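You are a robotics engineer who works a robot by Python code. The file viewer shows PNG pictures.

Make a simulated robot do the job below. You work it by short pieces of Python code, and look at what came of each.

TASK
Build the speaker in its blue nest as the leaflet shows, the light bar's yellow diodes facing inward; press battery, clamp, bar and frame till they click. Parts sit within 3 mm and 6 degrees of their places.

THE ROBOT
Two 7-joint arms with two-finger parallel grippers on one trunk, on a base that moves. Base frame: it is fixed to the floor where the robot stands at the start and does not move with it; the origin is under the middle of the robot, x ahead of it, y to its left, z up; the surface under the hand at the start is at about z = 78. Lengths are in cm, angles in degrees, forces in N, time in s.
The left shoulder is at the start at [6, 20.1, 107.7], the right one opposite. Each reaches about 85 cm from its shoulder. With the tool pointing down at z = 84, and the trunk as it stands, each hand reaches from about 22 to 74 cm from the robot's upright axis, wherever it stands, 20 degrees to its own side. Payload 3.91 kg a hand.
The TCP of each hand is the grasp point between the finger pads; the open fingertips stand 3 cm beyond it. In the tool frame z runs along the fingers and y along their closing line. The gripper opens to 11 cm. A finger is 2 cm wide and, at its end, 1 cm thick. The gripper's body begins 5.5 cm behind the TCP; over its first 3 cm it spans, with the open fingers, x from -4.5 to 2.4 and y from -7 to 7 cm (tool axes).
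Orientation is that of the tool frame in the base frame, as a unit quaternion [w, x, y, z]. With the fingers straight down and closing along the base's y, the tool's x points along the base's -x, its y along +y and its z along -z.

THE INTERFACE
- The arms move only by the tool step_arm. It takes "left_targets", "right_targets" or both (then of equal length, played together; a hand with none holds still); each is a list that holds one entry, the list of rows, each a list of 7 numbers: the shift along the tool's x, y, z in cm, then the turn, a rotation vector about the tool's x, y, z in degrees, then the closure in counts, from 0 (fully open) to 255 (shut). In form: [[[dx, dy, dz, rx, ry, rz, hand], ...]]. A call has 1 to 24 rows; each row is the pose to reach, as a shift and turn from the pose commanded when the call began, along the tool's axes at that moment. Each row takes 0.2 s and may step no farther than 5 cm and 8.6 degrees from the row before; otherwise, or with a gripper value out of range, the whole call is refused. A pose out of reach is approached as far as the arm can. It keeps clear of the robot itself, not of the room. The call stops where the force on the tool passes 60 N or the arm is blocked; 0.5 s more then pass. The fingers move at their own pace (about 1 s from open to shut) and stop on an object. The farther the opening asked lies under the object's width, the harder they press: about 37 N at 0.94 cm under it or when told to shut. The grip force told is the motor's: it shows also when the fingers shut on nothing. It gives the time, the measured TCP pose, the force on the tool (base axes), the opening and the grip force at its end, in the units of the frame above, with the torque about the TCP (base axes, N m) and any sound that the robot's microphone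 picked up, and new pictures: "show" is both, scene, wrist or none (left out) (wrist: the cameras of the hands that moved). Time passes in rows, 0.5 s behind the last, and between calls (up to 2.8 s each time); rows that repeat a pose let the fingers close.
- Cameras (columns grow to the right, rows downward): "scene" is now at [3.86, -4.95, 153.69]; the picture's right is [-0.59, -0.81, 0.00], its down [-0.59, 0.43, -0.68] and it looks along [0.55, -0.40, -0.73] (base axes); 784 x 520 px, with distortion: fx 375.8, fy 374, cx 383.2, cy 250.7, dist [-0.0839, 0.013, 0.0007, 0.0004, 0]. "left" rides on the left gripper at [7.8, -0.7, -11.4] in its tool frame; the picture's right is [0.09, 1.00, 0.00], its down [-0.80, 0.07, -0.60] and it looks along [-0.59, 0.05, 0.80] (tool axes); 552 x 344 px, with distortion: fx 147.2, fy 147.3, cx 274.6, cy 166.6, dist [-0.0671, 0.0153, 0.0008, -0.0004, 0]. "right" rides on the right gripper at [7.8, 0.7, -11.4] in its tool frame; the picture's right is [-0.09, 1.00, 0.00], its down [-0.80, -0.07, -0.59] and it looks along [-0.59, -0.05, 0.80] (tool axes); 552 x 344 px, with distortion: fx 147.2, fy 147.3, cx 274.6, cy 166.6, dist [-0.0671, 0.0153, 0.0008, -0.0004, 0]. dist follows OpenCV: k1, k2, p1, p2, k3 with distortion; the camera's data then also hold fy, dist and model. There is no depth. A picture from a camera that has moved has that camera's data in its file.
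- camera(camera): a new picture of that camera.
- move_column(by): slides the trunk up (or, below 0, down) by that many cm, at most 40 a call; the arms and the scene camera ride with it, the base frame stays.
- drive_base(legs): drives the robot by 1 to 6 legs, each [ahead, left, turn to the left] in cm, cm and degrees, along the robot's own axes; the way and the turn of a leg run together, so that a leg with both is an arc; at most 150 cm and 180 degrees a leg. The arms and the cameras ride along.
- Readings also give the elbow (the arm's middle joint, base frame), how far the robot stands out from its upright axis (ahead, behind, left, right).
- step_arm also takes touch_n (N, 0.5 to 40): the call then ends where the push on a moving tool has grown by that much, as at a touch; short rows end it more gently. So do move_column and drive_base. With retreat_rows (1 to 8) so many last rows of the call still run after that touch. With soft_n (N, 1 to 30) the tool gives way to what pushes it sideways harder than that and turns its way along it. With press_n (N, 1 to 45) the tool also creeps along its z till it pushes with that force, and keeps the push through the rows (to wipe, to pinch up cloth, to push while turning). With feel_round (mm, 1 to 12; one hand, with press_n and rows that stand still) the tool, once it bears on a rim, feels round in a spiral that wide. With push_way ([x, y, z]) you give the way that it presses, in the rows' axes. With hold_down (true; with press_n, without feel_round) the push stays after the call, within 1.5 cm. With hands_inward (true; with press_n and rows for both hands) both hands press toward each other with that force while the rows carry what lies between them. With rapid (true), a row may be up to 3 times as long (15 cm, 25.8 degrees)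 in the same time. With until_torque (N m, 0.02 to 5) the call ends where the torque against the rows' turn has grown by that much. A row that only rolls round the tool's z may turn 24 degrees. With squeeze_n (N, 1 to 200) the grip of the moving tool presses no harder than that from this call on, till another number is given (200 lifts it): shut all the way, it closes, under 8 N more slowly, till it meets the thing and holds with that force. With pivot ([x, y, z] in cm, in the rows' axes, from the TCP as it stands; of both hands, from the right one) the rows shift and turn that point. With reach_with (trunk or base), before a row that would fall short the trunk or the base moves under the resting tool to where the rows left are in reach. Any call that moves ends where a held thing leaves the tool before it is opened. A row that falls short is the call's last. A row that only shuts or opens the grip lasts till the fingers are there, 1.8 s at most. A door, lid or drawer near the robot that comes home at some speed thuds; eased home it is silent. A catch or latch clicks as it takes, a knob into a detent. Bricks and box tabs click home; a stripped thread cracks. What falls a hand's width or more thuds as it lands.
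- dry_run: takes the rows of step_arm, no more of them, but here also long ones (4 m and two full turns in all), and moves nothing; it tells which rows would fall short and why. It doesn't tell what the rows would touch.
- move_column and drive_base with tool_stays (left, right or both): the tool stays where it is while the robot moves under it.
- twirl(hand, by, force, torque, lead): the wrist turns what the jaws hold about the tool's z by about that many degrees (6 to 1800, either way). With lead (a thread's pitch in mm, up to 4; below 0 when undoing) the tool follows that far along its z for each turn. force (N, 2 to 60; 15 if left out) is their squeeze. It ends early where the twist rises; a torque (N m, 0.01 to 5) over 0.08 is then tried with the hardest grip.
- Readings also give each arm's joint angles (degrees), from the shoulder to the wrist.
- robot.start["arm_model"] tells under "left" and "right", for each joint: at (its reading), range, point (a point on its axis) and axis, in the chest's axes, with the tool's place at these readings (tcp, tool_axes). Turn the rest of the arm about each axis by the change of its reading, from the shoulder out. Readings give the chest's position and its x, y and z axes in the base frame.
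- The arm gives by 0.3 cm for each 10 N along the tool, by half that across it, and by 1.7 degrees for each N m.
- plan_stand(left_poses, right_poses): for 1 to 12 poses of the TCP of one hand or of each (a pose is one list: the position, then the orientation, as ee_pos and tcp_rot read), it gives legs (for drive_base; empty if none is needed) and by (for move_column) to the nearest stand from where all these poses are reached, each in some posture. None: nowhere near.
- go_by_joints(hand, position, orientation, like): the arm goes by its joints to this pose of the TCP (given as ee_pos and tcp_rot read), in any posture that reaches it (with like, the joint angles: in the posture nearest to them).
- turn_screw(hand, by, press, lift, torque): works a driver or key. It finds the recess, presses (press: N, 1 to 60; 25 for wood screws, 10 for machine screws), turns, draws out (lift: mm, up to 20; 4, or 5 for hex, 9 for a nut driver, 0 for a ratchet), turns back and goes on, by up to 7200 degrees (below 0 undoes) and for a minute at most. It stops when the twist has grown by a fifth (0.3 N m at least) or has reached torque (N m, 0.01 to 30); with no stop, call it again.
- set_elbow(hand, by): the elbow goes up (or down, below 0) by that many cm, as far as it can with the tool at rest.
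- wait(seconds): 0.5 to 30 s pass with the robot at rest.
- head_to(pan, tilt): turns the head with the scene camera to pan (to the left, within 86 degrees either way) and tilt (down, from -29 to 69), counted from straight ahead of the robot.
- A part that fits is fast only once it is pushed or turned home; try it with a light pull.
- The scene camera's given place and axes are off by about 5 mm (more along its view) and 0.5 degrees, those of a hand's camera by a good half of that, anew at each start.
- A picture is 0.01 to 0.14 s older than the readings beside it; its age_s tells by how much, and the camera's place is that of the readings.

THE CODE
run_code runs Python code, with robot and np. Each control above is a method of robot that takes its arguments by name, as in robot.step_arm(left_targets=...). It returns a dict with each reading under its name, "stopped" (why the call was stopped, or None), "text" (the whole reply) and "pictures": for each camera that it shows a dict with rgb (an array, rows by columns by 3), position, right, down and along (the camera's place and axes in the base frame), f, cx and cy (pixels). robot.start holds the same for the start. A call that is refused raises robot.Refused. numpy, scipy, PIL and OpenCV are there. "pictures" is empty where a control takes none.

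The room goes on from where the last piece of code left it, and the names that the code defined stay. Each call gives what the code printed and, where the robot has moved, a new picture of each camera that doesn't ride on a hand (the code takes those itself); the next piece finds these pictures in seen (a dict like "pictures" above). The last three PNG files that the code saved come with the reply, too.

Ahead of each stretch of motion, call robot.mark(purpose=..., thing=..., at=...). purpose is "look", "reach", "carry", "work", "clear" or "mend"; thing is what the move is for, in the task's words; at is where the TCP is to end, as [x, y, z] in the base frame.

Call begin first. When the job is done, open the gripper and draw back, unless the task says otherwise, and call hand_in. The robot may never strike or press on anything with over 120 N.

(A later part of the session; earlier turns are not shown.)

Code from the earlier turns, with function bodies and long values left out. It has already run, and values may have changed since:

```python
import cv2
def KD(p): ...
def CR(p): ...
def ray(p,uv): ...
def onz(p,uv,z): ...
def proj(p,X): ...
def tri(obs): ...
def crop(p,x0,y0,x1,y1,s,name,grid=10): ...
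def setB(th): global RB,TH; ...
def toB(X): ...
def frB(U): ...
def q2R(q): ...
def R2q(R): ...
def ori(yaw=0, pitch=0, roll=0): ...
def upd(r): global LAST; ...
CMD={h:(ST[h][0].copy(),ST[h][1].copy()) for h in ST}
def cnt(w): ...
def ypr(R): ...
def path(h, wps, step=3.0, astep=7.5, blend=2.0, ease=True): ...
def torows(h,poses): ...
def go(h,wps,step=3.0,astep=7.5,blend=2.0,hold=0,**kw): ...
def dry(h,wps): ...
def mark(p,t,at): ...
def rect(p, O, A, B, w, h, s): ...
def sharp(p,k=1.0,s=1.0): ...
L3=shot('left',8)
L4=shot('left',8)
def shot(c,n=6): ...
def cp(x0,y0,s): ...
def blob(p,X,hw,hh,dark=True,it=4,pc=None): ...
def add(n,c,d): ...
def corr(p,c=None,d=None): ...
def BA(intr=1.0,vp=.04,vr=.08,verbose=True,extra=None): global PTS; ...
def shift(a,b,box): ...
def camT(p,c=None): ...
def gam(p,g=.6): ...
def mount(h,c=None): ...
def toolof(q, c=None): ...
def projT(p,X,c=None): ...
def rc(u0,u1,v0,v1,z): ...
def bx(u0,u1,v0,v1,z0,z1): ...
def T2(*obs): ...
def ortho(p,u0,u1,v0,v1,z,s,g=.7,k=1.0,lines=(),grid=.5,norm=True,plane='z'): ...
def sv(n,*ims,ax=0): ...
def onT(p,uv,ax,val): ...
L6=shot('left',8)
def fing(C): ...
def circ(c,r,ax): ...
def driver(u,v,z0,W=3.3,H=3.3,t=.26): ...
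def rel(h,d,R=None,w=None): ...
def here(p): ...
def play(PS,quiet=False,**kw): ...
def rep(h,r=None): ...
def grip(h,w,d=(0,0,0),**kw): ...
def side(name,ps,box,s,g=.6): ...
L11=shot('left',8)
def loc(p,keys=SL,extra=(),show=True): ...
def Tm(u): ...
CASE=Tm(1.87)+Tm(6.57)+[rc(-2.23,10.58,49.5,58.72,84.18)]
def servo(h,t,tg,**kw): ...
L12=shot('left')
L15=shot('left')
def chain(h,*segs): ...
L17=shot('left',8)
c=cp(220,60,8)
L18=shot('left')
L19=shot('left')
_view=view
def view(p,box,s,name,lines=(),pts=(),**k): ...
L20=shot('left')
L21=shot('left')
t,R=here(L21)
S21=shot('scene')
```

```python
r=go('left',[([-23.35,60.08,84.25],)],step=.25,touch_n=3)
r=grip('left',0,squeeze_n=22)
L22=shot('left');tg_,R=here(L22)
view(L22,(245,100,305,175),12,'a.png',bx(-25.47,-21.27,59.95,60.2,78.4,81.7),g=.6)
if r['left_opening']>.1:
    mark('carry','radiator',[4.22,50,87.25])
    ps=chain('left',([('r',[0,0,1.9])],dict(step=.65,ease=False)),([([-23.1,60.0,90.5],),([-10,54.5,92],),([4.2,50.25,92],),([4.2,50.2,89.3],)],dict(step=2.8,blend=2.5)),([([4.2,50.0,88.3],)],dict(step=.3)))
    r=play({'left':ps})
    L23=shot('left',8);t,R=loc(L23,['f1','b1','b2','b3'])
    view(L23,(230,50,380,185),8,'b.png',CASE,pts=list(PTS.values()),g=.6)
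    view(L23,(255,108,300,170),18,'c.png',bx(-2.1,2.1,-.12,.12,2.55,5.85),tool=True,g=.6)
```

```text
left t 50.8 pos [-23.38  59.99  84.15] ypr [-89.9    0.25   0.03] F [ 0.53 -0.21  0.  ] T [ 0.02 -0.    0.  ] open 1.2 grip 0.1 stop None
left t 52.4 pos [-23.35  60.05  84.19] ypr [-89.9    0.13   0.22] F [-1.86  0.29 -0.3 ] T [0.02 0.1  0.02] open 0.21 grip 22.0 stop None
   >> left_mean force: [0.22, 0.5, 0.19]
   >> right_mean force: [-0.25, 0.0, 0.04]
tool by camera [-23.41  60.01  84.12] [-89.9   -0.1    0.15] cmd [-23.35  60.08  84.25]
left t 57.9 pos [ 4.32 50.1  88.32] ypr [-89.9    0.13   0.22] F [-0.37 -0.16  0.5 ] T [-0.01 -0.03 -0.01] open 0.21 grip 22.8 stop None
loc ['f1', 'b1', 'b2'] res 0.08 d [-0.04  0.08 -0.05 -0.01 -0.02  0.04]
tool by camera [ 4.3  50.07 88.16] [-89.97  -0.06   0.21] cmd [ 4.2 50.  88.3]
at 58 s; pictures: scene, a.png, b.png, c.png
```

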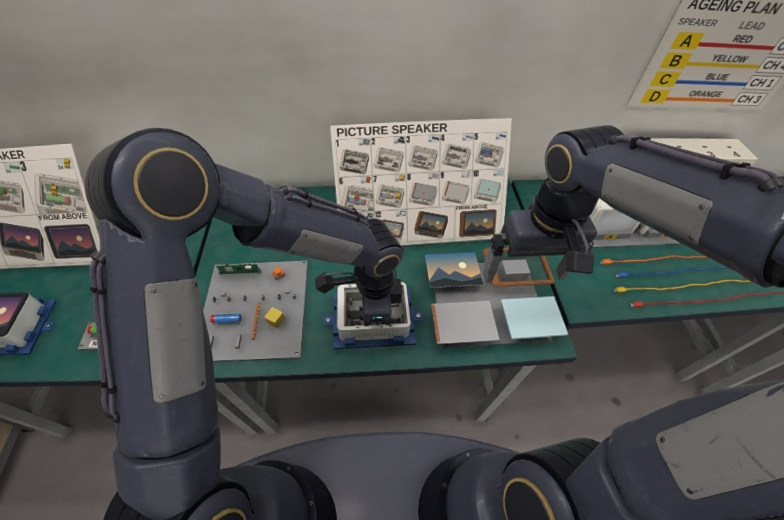

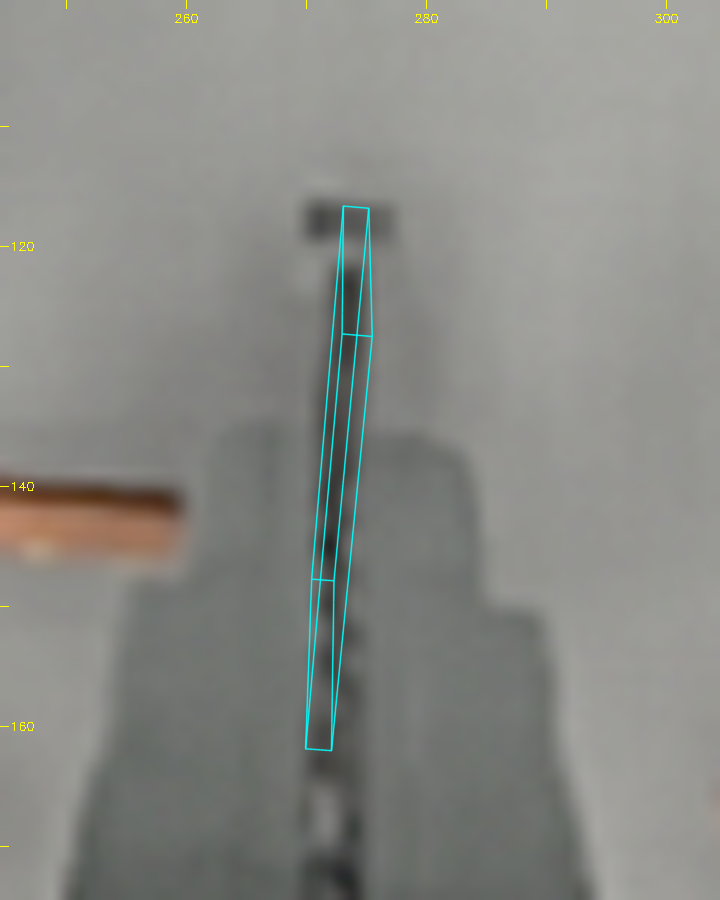

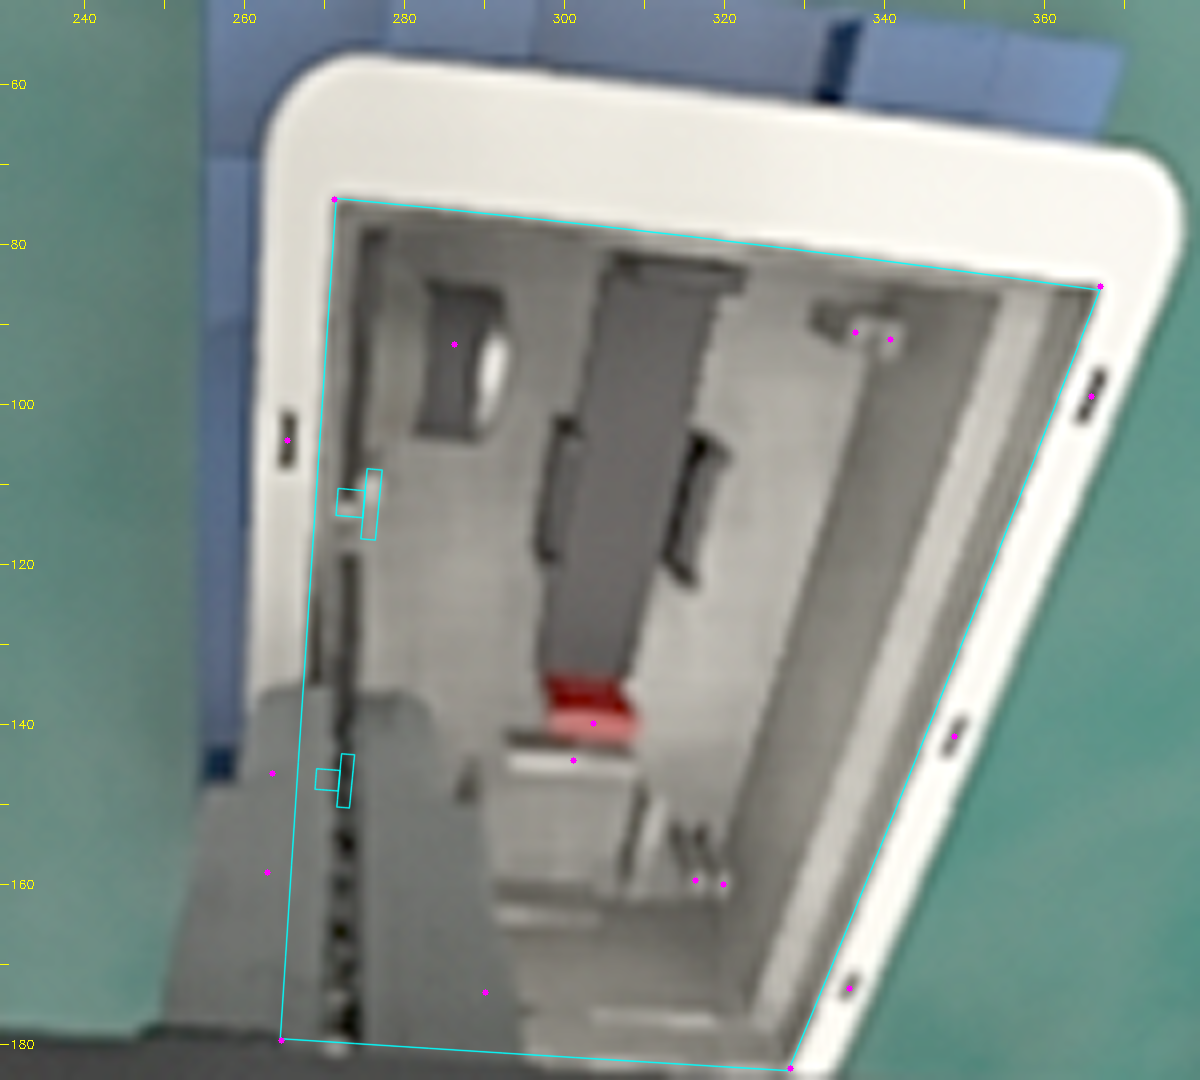

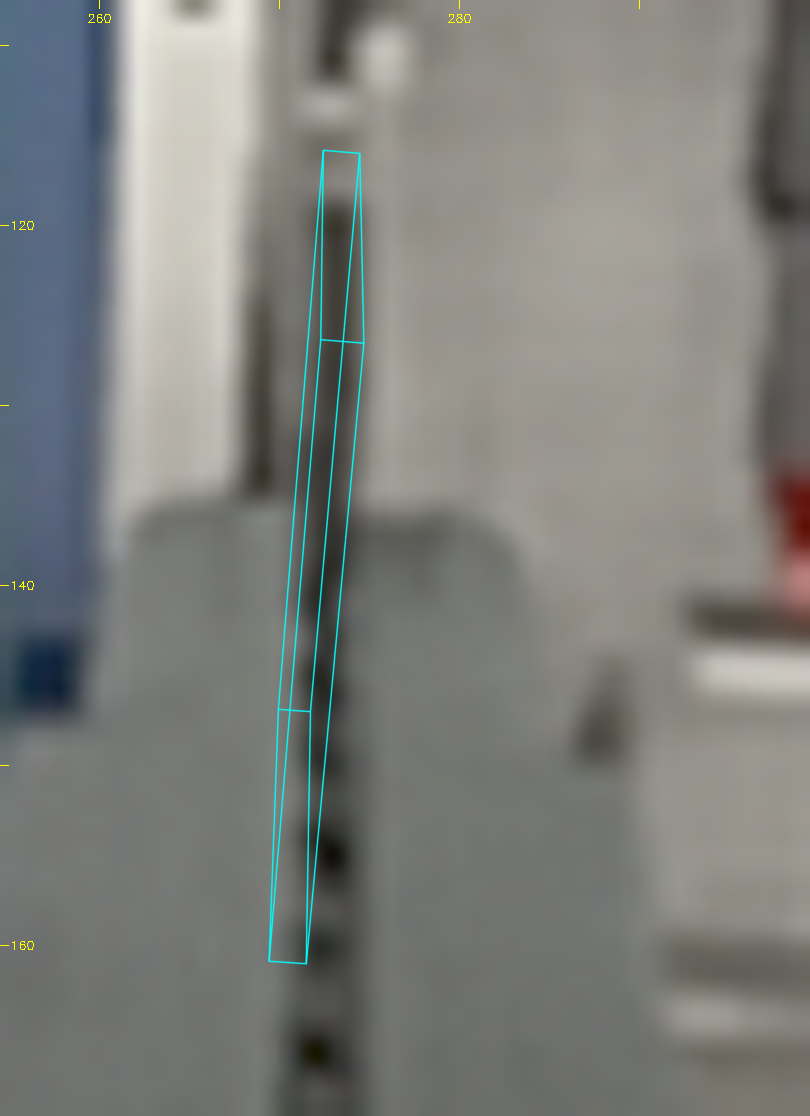

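```python
def prof(p,r0,r1):
    g=p['rgb'].astype(np.float32).mean(2);rows=np.arange(r0,r1,dtype=np.float32);cols=273.2-(rows-119)*.042
    return cv2.remap(g,cols[None].astype(np.float32),rows[None],cv2.INTER_LINEAR)[0].round().astype(int)
for p in (L11,L22,L23): print(list(zip(range(114,134),prof(p,114,134).tolist())));print(list(zip(range(153,170),prof(p,153,170).tolist())))
for z in (5.5,5.6,5.72,5.85): print(z,onT(L23,[[273.2,118.7]],2,z),onT(L23,[[271.3,164.5]],2,z-3.3))
sv('a.png',ortho(L21,-36,-18,50,72,78.4,40),ortho(L22,-36,-18,50,72,78.4,40),ax=1)
R23=shot('right');view(R23,(330,80,420,150),12,'b.png')
```

```text
[(114, 74), (115, 71), (116, 72), (117, 71), (118, 67), (119, 50), (120, 41), (121, 39), (122, 39), (123, 38), (124, 36), (125, 37), (126, 37), (127, 36), (128, 35), (129, 35), (130, 31), (131, 27), (132, 25), (133, 24)]
[(153, 35), (154, 31), (155, 34), (156, 39), (157, 43), (158, 48), (159, 45), (160, 41), (161, 40), (162, 39), (163, 37), (164, 31), (165, 31), (166, 40), (167, 42), (168, 33), (169, 29)]
[(114, 101), (115, 97), (116, 82), (117, 56), (118, 48), (119, 55), (120, 73), (121, 70), (122, 51), (123, 37), (124, 35), (125, 36), (126, 37), (127, 37), (128, 36), (129, 35), (130, 38), (131, 41), (132, 41), (133, 38)]
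[(153, 45), (154, 39), (155, 38), (156, 42), (157, 48), (158, 49), (159, 45), (160, 38), (161, 37), (162, 37), (163, 34), (164, 39), (165, 52), (166, 62), (167, 65), (168, 66), (169, 62)]
[(114, 104), (115, 80), (116, 74), (117, 80), (118, 76), (119, 49), (120, 34), (121, 34), (122, 33), (123, 34), (124, 33), (125, 34), (126, 35), (127, 33), (128, 33), (129, 33), (130, 34), (131, 35), (132, 31), (133, 30)]
[(153, 37), (154, 28), (155, 31), (156, 37), (157, 44), (158, 47), (159, 38), (160, 32), (161, 35), (162, 41), (163, 43), (164, 37), (165, 27), (166, 23), (167, 28), (168, 34), (169, 33)]
5.5 [[ 1.88 -0.01  5.5 ]] [[-2.34  0.12  2.2 ]]
5.6 [[ 1.85 -0.01  5.6 ]] [[-2.42  0.12  2.3 ]]
5.72 [[ 1.81 -0.01  5.72]] [[-2.5   0.13  2.42]]
5.85 [[ 1.77 -0.    5.85]] [[-2.6   0.13  2.55]]
at 58 s; pictures: a.png, b.png
```

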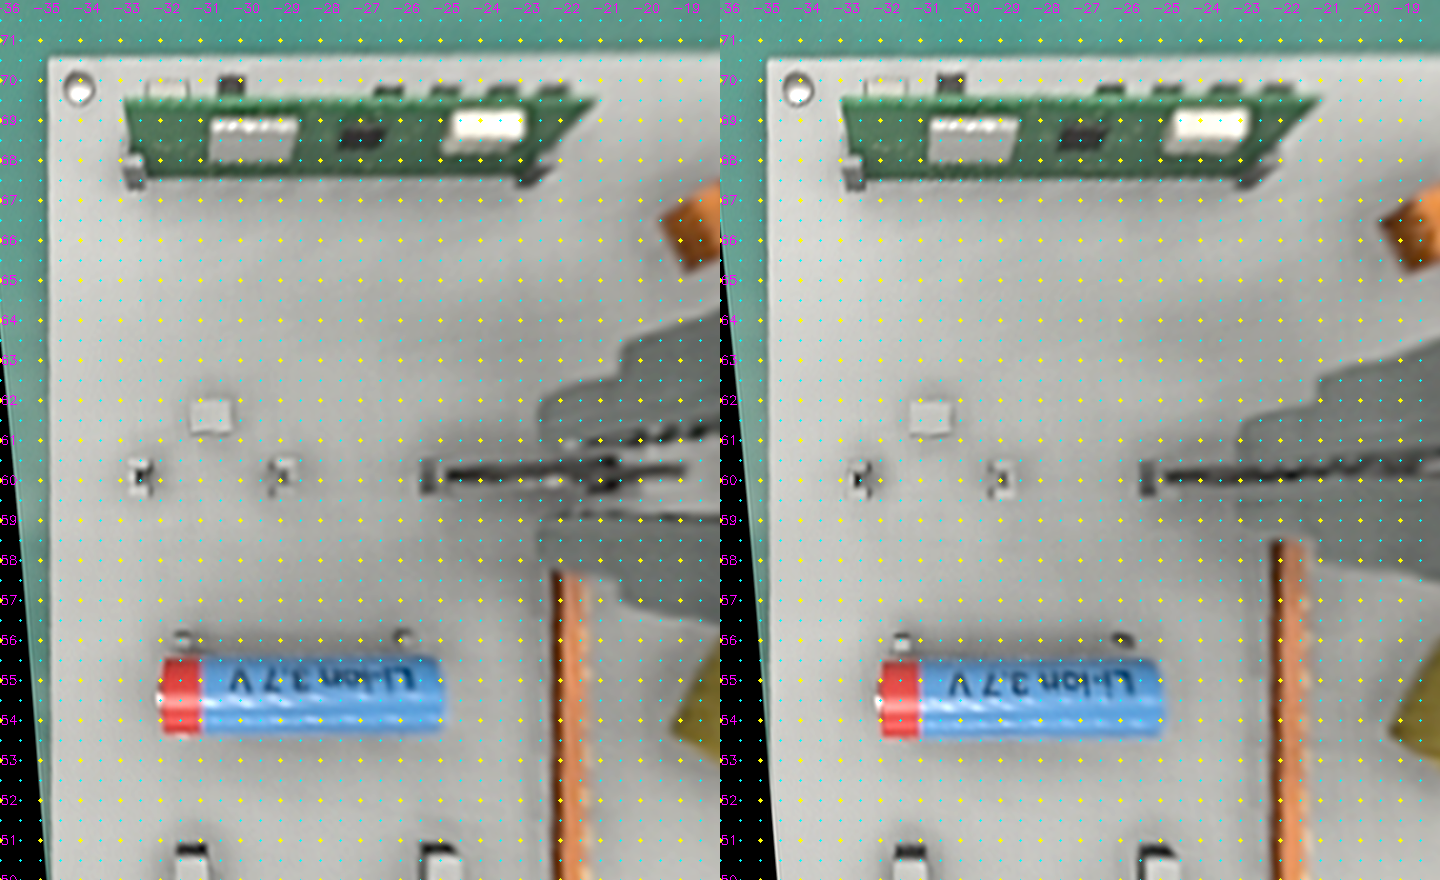

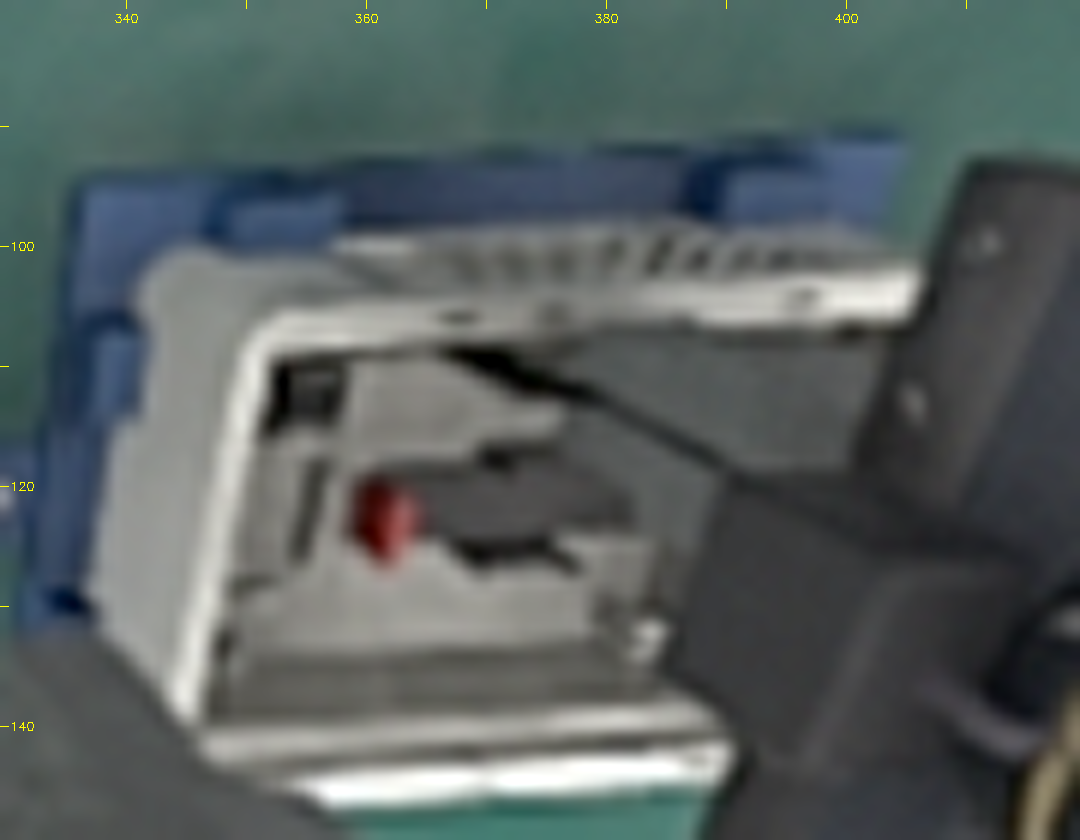

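```python
r=go('left',[([3.89,49.97,88.15],),([3.89,49.97,87.27],)],step=.12,blend=.1,touch_n=2)
L24=shot('left');t,R=loc(L24,['f1','b1','b2'])
view(L24,(245,60,335,185),8,'a.png',CASE,g=.6)
```

```text
left t 60.2 pos [ 3.94 50.   87.74] ypr [-89.9    0.13   0.22] F [0.24 0.21 1.  ] T [0.01 0.01 0.01] open 0.21 grip 22.6 stop stopped in row 9 (left hand): the force on the tool changed by as much as was asked; the commanded pose now lies on the row's line, as far along as the tool got
loc ['f1', 'b1', 'b2'] res 0.12 d [-0.02 -0.03 -0.05  0.01 -0.   -0.01]
tool by camera [ 3.83 50.01 87.7 ] [-89.88  -0.06   0.11] cmd [ 3.89 49.97 87.74]
at 60 s; pictures: scene, a.png
```

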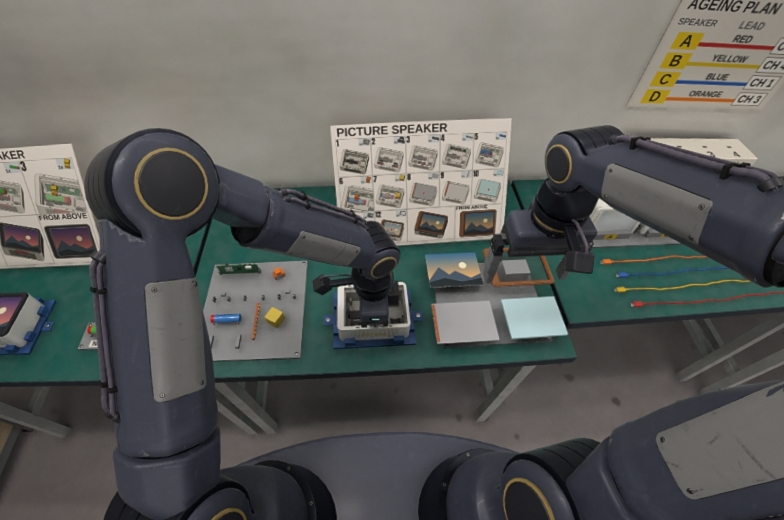

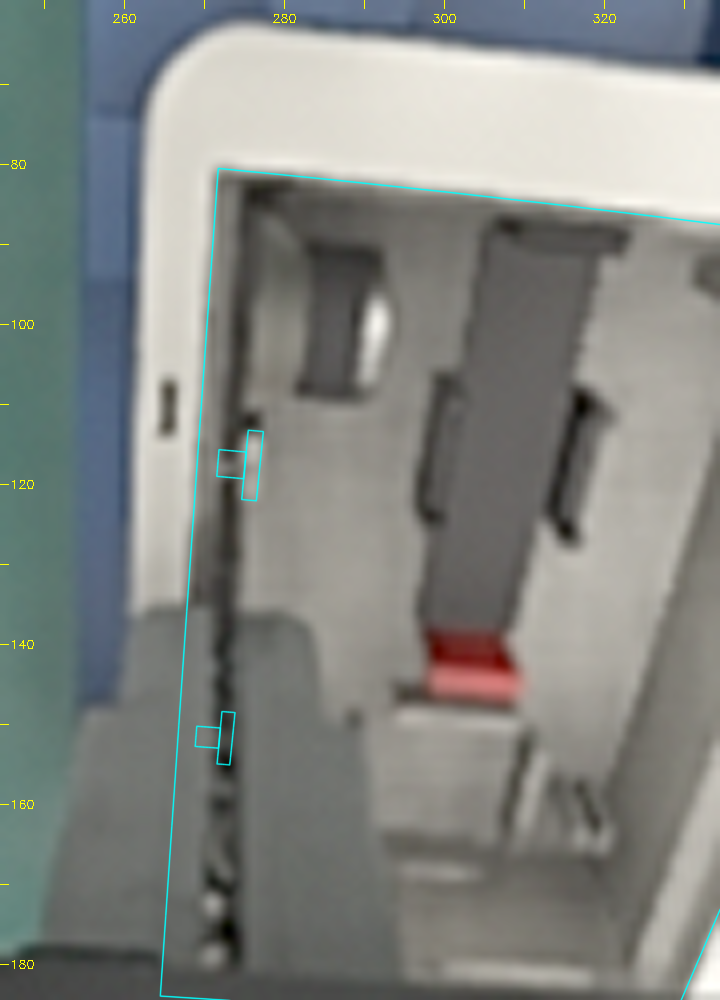

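```python
r=go('left',[([4.01,49.97,87.82],),([4.01,49.97,87.27],)],step=.08,blend=.03,touch_n=2.5)
L25=shot('left');t,R=loc(L25,['f1','b1','b2'])
view(L25,(245,60,335,185),8,'a.png',CASE,g=.6)
```

```text
left t 62.4 pos [ 4.14 50.04 87.35] ypr [-89.9    0.13   0.22] F [-0.41 -0.83  0.6 ] T [ 0.02 -0.02 -0.03] open 0.21 grip 22.1 stop None
loc ['f1', 'b1', 'b2'] res 0.09 d [ 0.06  0.04  0.1  -0.    0.02 -0.06]
tool by camera [ 4.02 50.   87.2 ] [-89.87   0.     0.29] cmd [ 4.01 49.97 87.27]
at 62 s; pictures: scene, a.png
```

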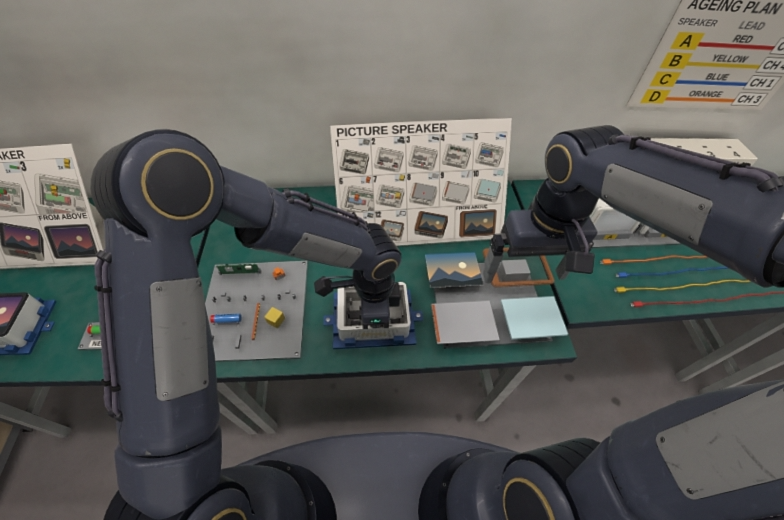

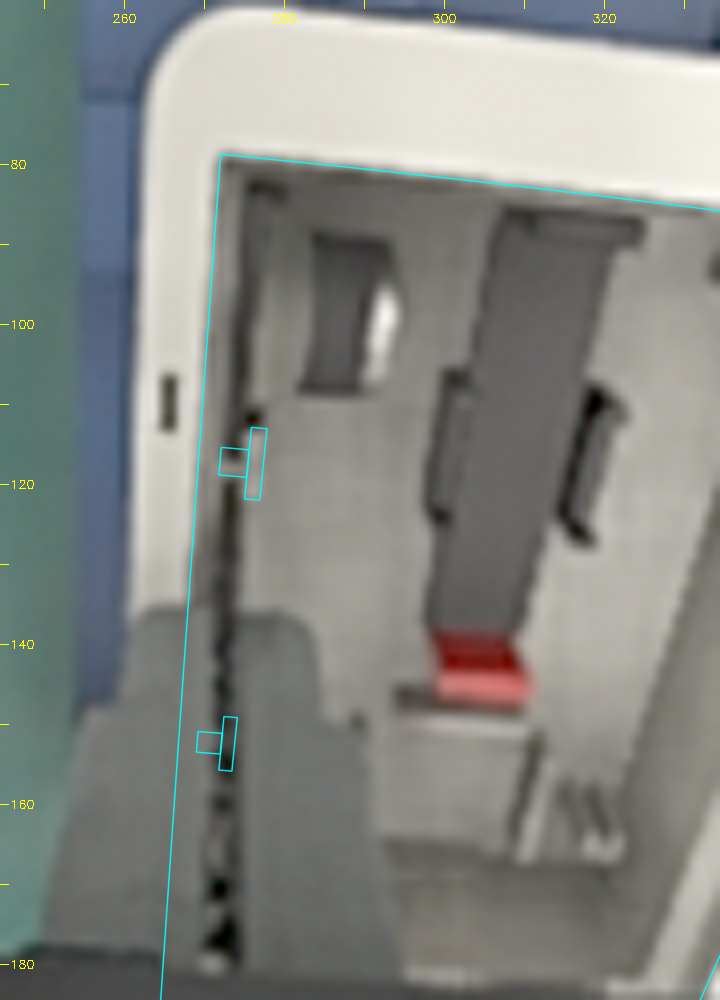

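```python
mark('clear','radiator',[4,50,87.3])
r=play({'left':[(CMD['left'][0],CMD['left'][1],cnt(1.3))]})
L26=shot('left');t,R=loc(L26,['f1','b1','b2'])
view(L26,(250,70,320,185),9,'a.png',bx(2.12,6.32,49.88,50.12,79.05,82.45),g=.6)
sv('b.png',*[ortho(p,-34,-21,78,82,67.6,100,plane='v',g=.6) for p in (L21,L15,L6)])
sv('c.png',*[ortho(p,-2.5,10.5,56.3,58.8,81.15,110) for p in (L3,L4,L11,L12,L23)])
```

```text
left t 63.2 pos [ 4.05 50.11 87.22] ypr [-89.8    0.03   0.16] F [ 0.47  0.42 -0.6 ] T [ 0.    0.   -0.02] open 1.28 grip 0.1 stop None
   >> left_mean force: [0.16, 0.07, -0.03]
   >> right_mean force: [0.2, -0.04, 0.08]
loc ['f1', 'b1', 'b2'] res 0.12 d [ 0.09  0.04  0.01  0.    0.03 -0.05]
tool by camera [ 4.04 50.09 87.16] [-89.83  -0.03   0.33] cmd [ 4.01 49.97 87.27]
at 63 s; pictures: scene, a.png, b.png, c.png
```

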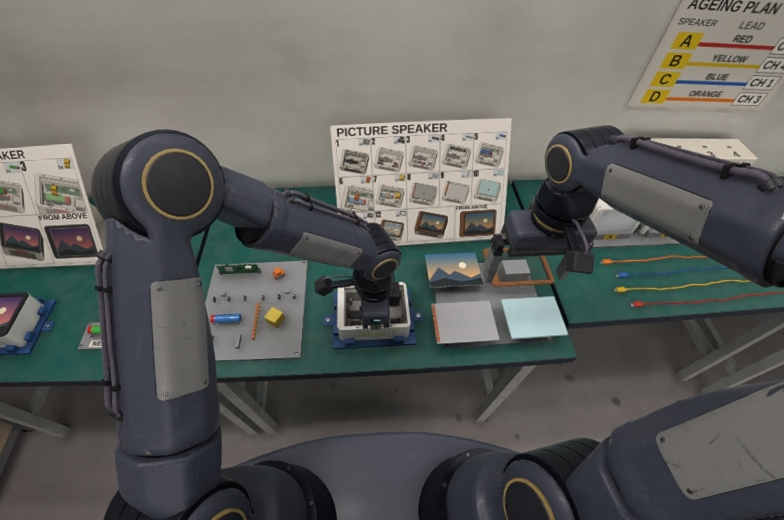

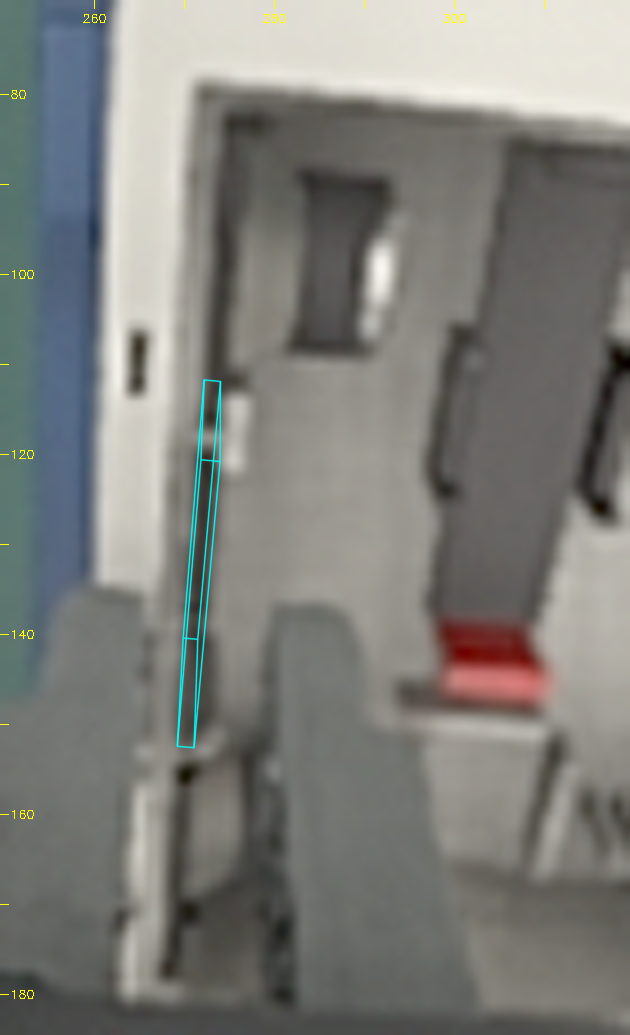

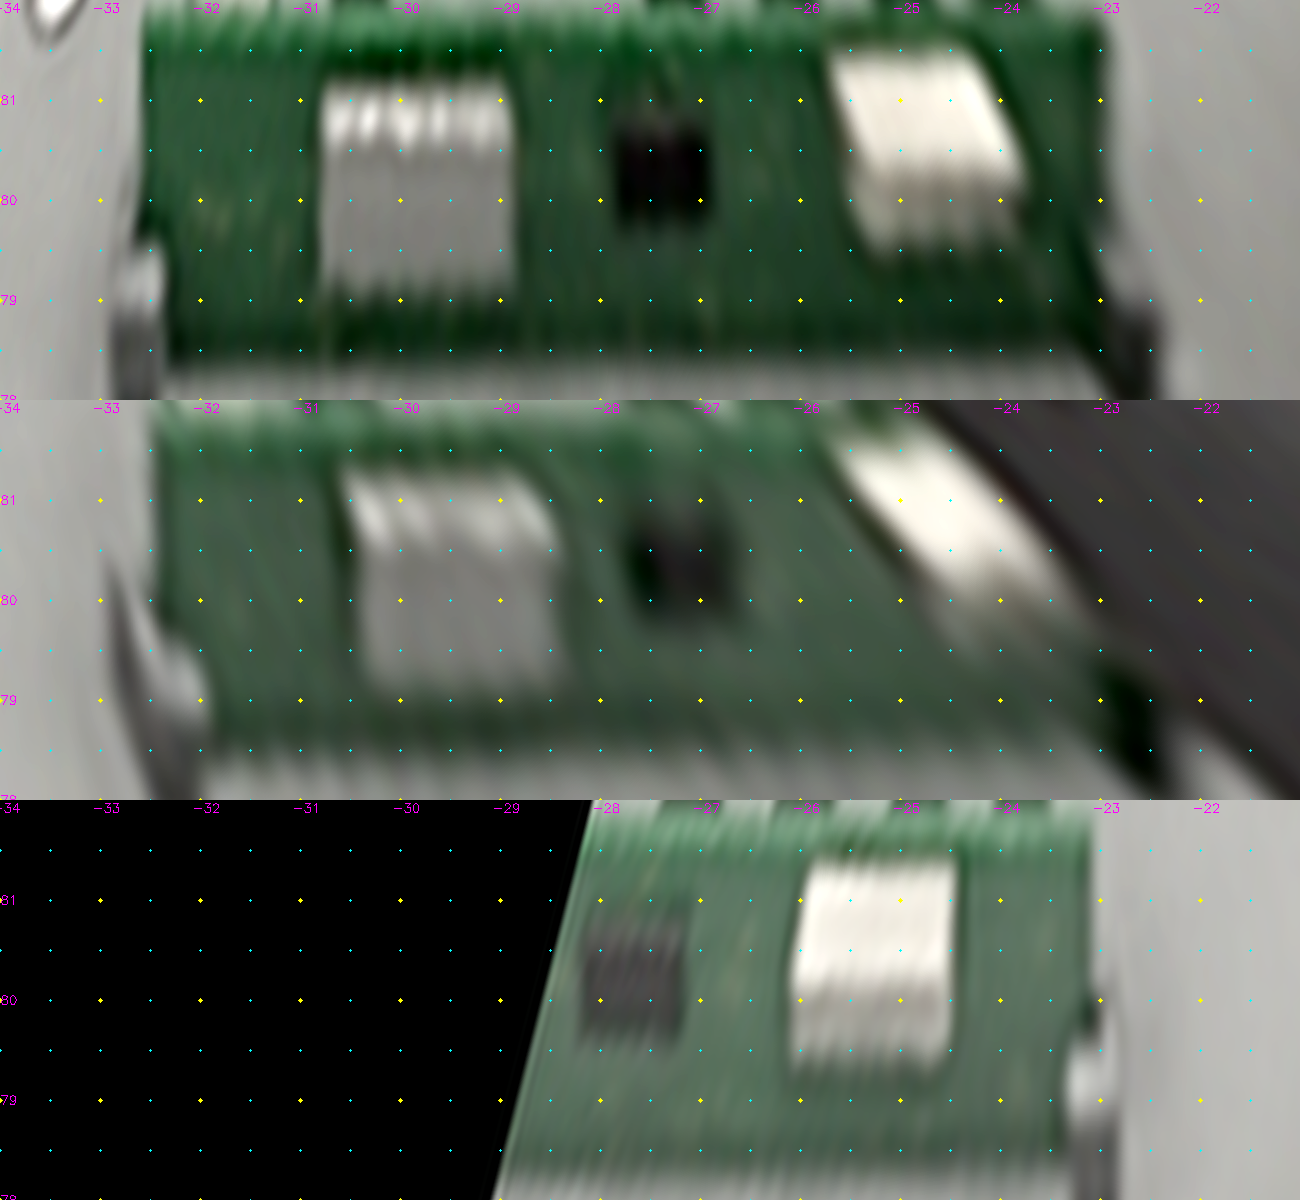

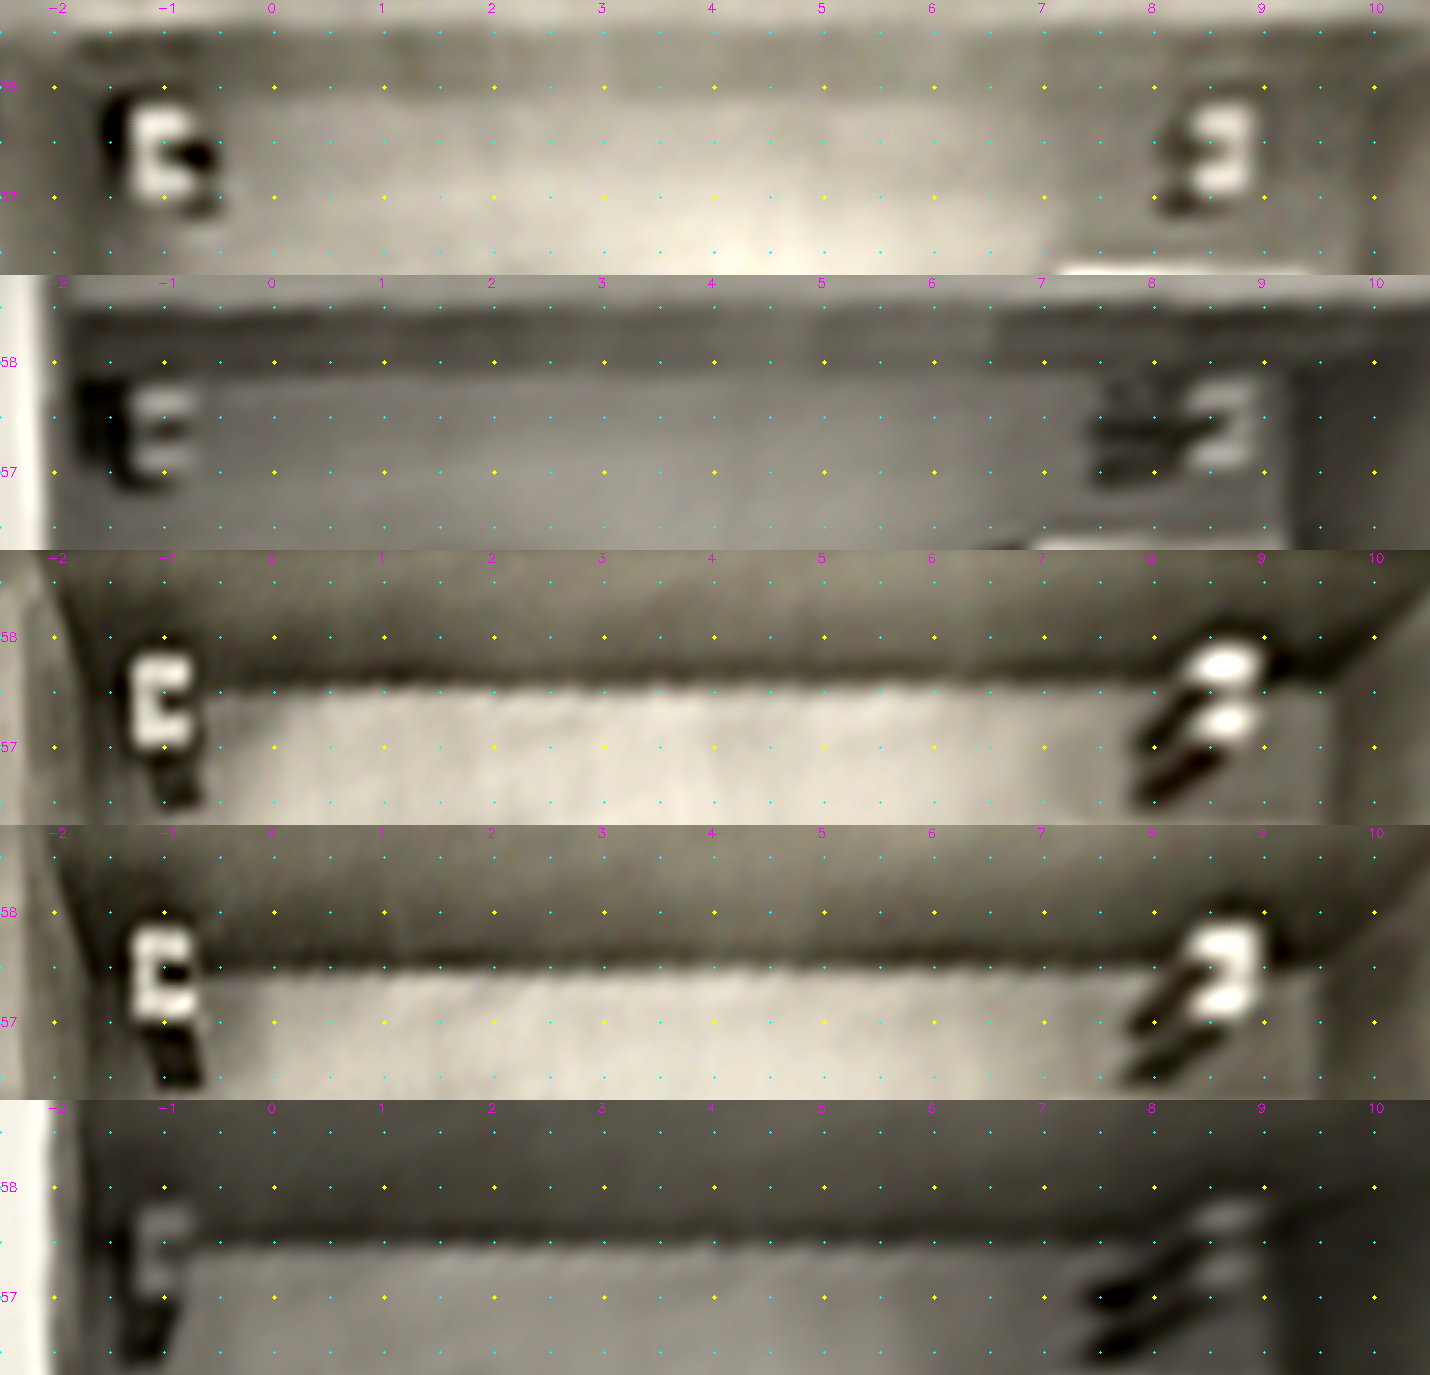

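```python
mark('reach','circuit board',[-28.25,67.68,84.15])
r=go('left',[rel('left',[-1,0,2.2]),([-14,59,89.5],),([-28.25,67.68,87.5],),([-28.25,67.68,85.2],)],step=3.8,blend=3,hold=1)
L27=shot('left');t,R=here(L27);S27=shot('scene')
PCB=lambda u,v,z:bx(u-4.8,u+4.8,v-.08,v+.08,z,z+3.2)
view(L27,(235,70,325,190),10,'a.png',PCB(-27.78,67.68,78.4),g=.6);view(L27,(235,70,325,190),10,'b.png',g=.6)
```

```text
left t 66.9 pos [-28.36  67.46  85.16] ypr [-89.8    0.03   0.16] F [ 0.21  0.53 -0.1 ] T [-0.    0.03  0.03] open 1.28 grip 0.1 stop None
tool by camera [-28.39  67.52  85.09] [-90.01   0.05   0.14] cmd [-28.25  67.68  85.2 ]
at 67 s; pictures: scene, a.png, b.png
```

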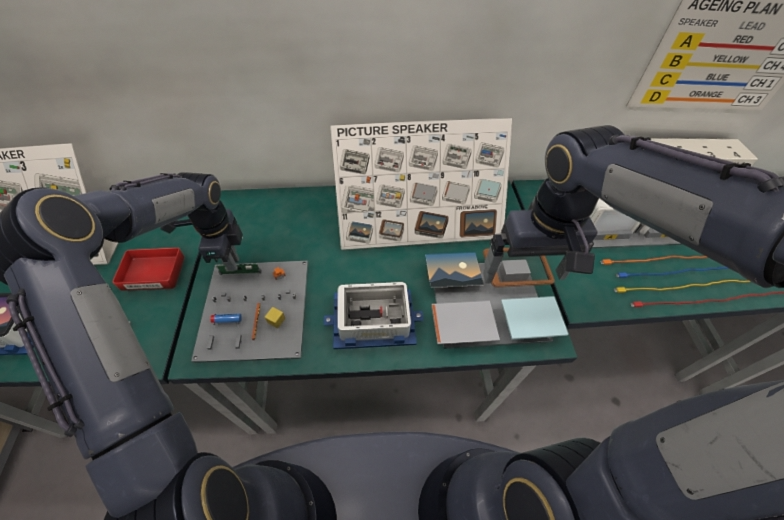

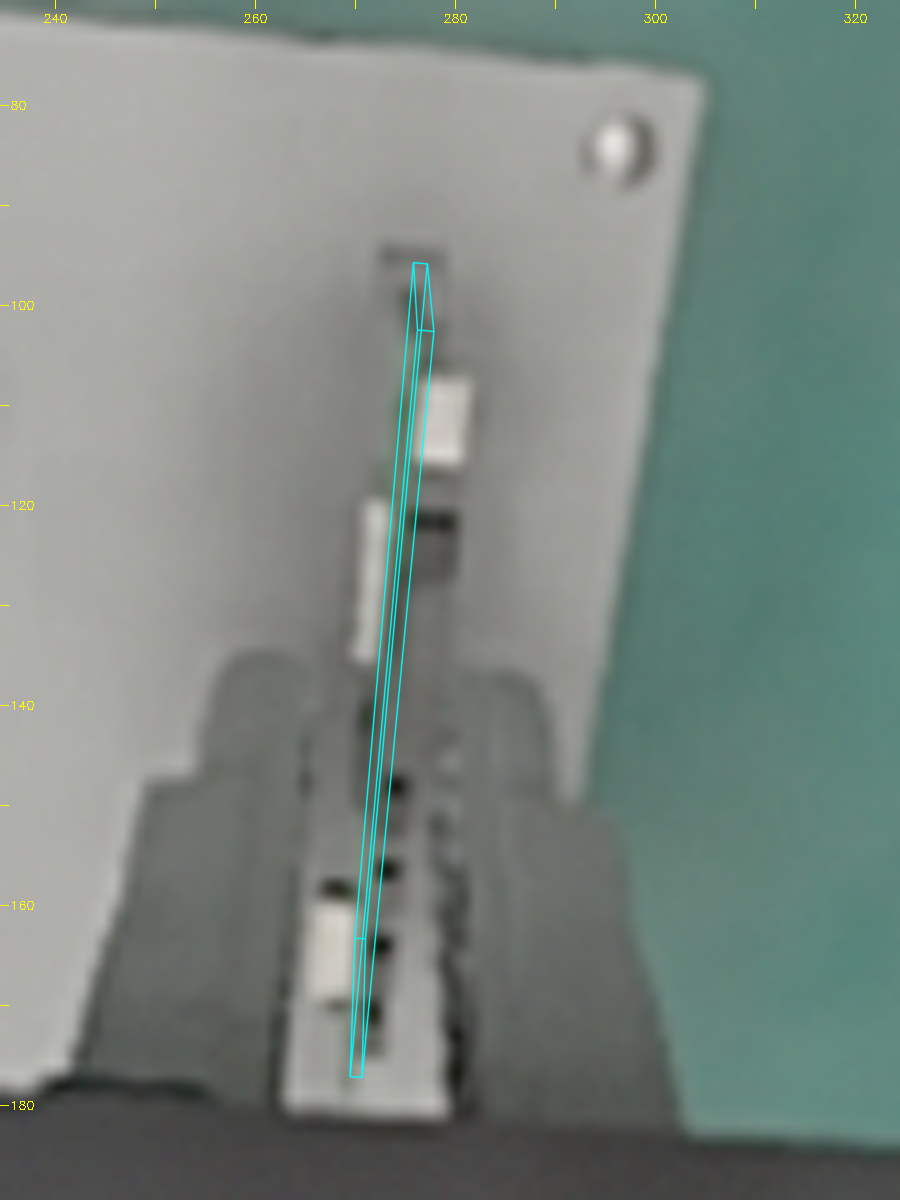

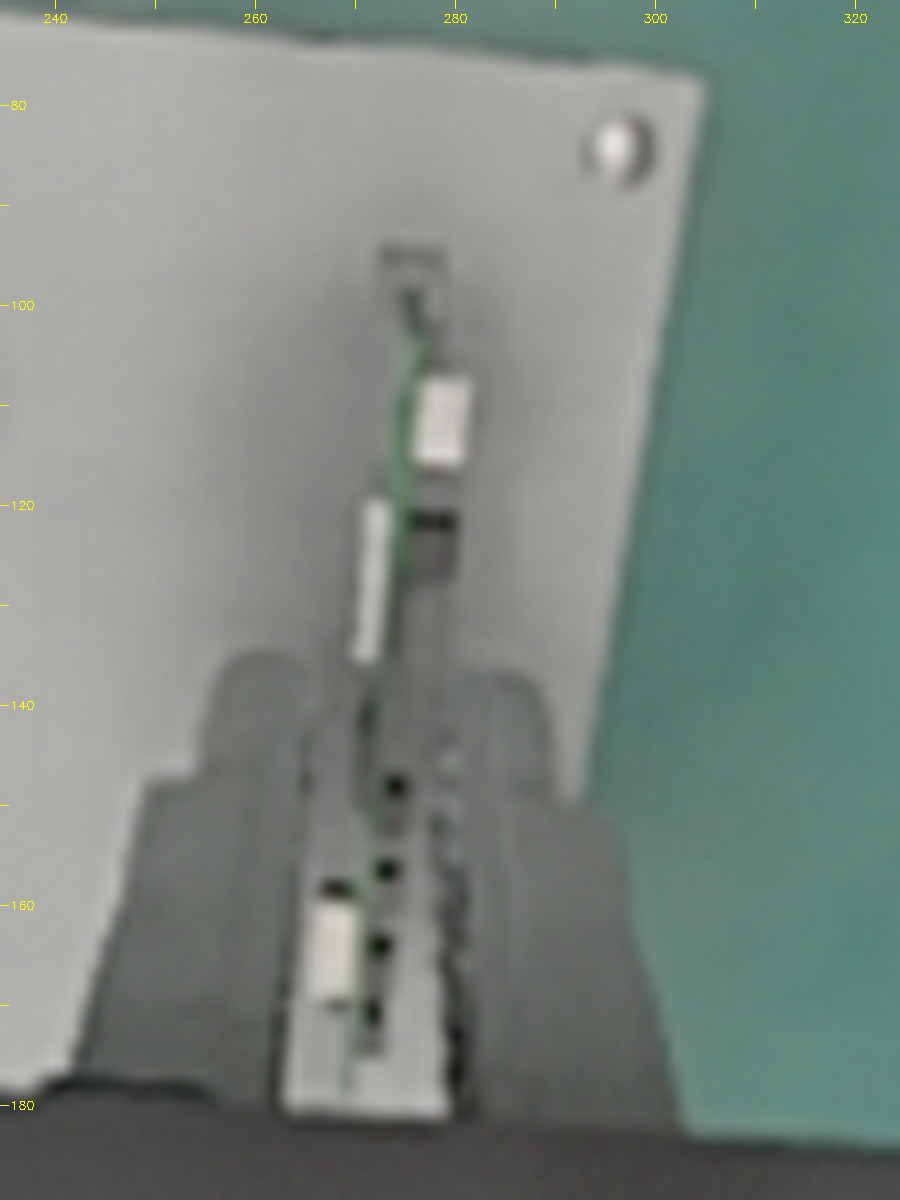

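```python
r=go('left',[([-28.3,67.67,84.25],)],step=.22,touch_n=3)
r=grip('left',0,squeeze_n=25)
L28=shot('left');tg_,R=here(L28)
view(L28,(235,70,325,190),10,'a.png',PCB(-27.7,67.6,78.4),g=.6);view(L28,(235,70,325,190),10,'b.png',g=.6)
```

```text
left t 68.4 pos [-28.23  67.75  84.3 ] ypr [-89.8    0.03   0.16] F [0.91 0.17 0.7 ] T [ 0.01 -0.01  0.  ] open 1.28 grip 0.1 stop None
left t 69.5 pos [-28.26  67.63  84.44] ypr [-89.39   0.35   0.1 ] F [ 0.89 -3.1  -0.4 ] T [-0.13 -0.01  0.58] open 0.61 grip 33.6 stop None
   >> left_mean force: [-1.19, 0.23, 0.18]
   >> right_mean force: [-0.1, -0.26, 0.25]
tool by camera [-28.27  67.54  84.28] [-89.33   0.18   0.35] cmd [-28.3   67.67  84.25]
at 69 s; pictures: scene, a.png, b.png
```

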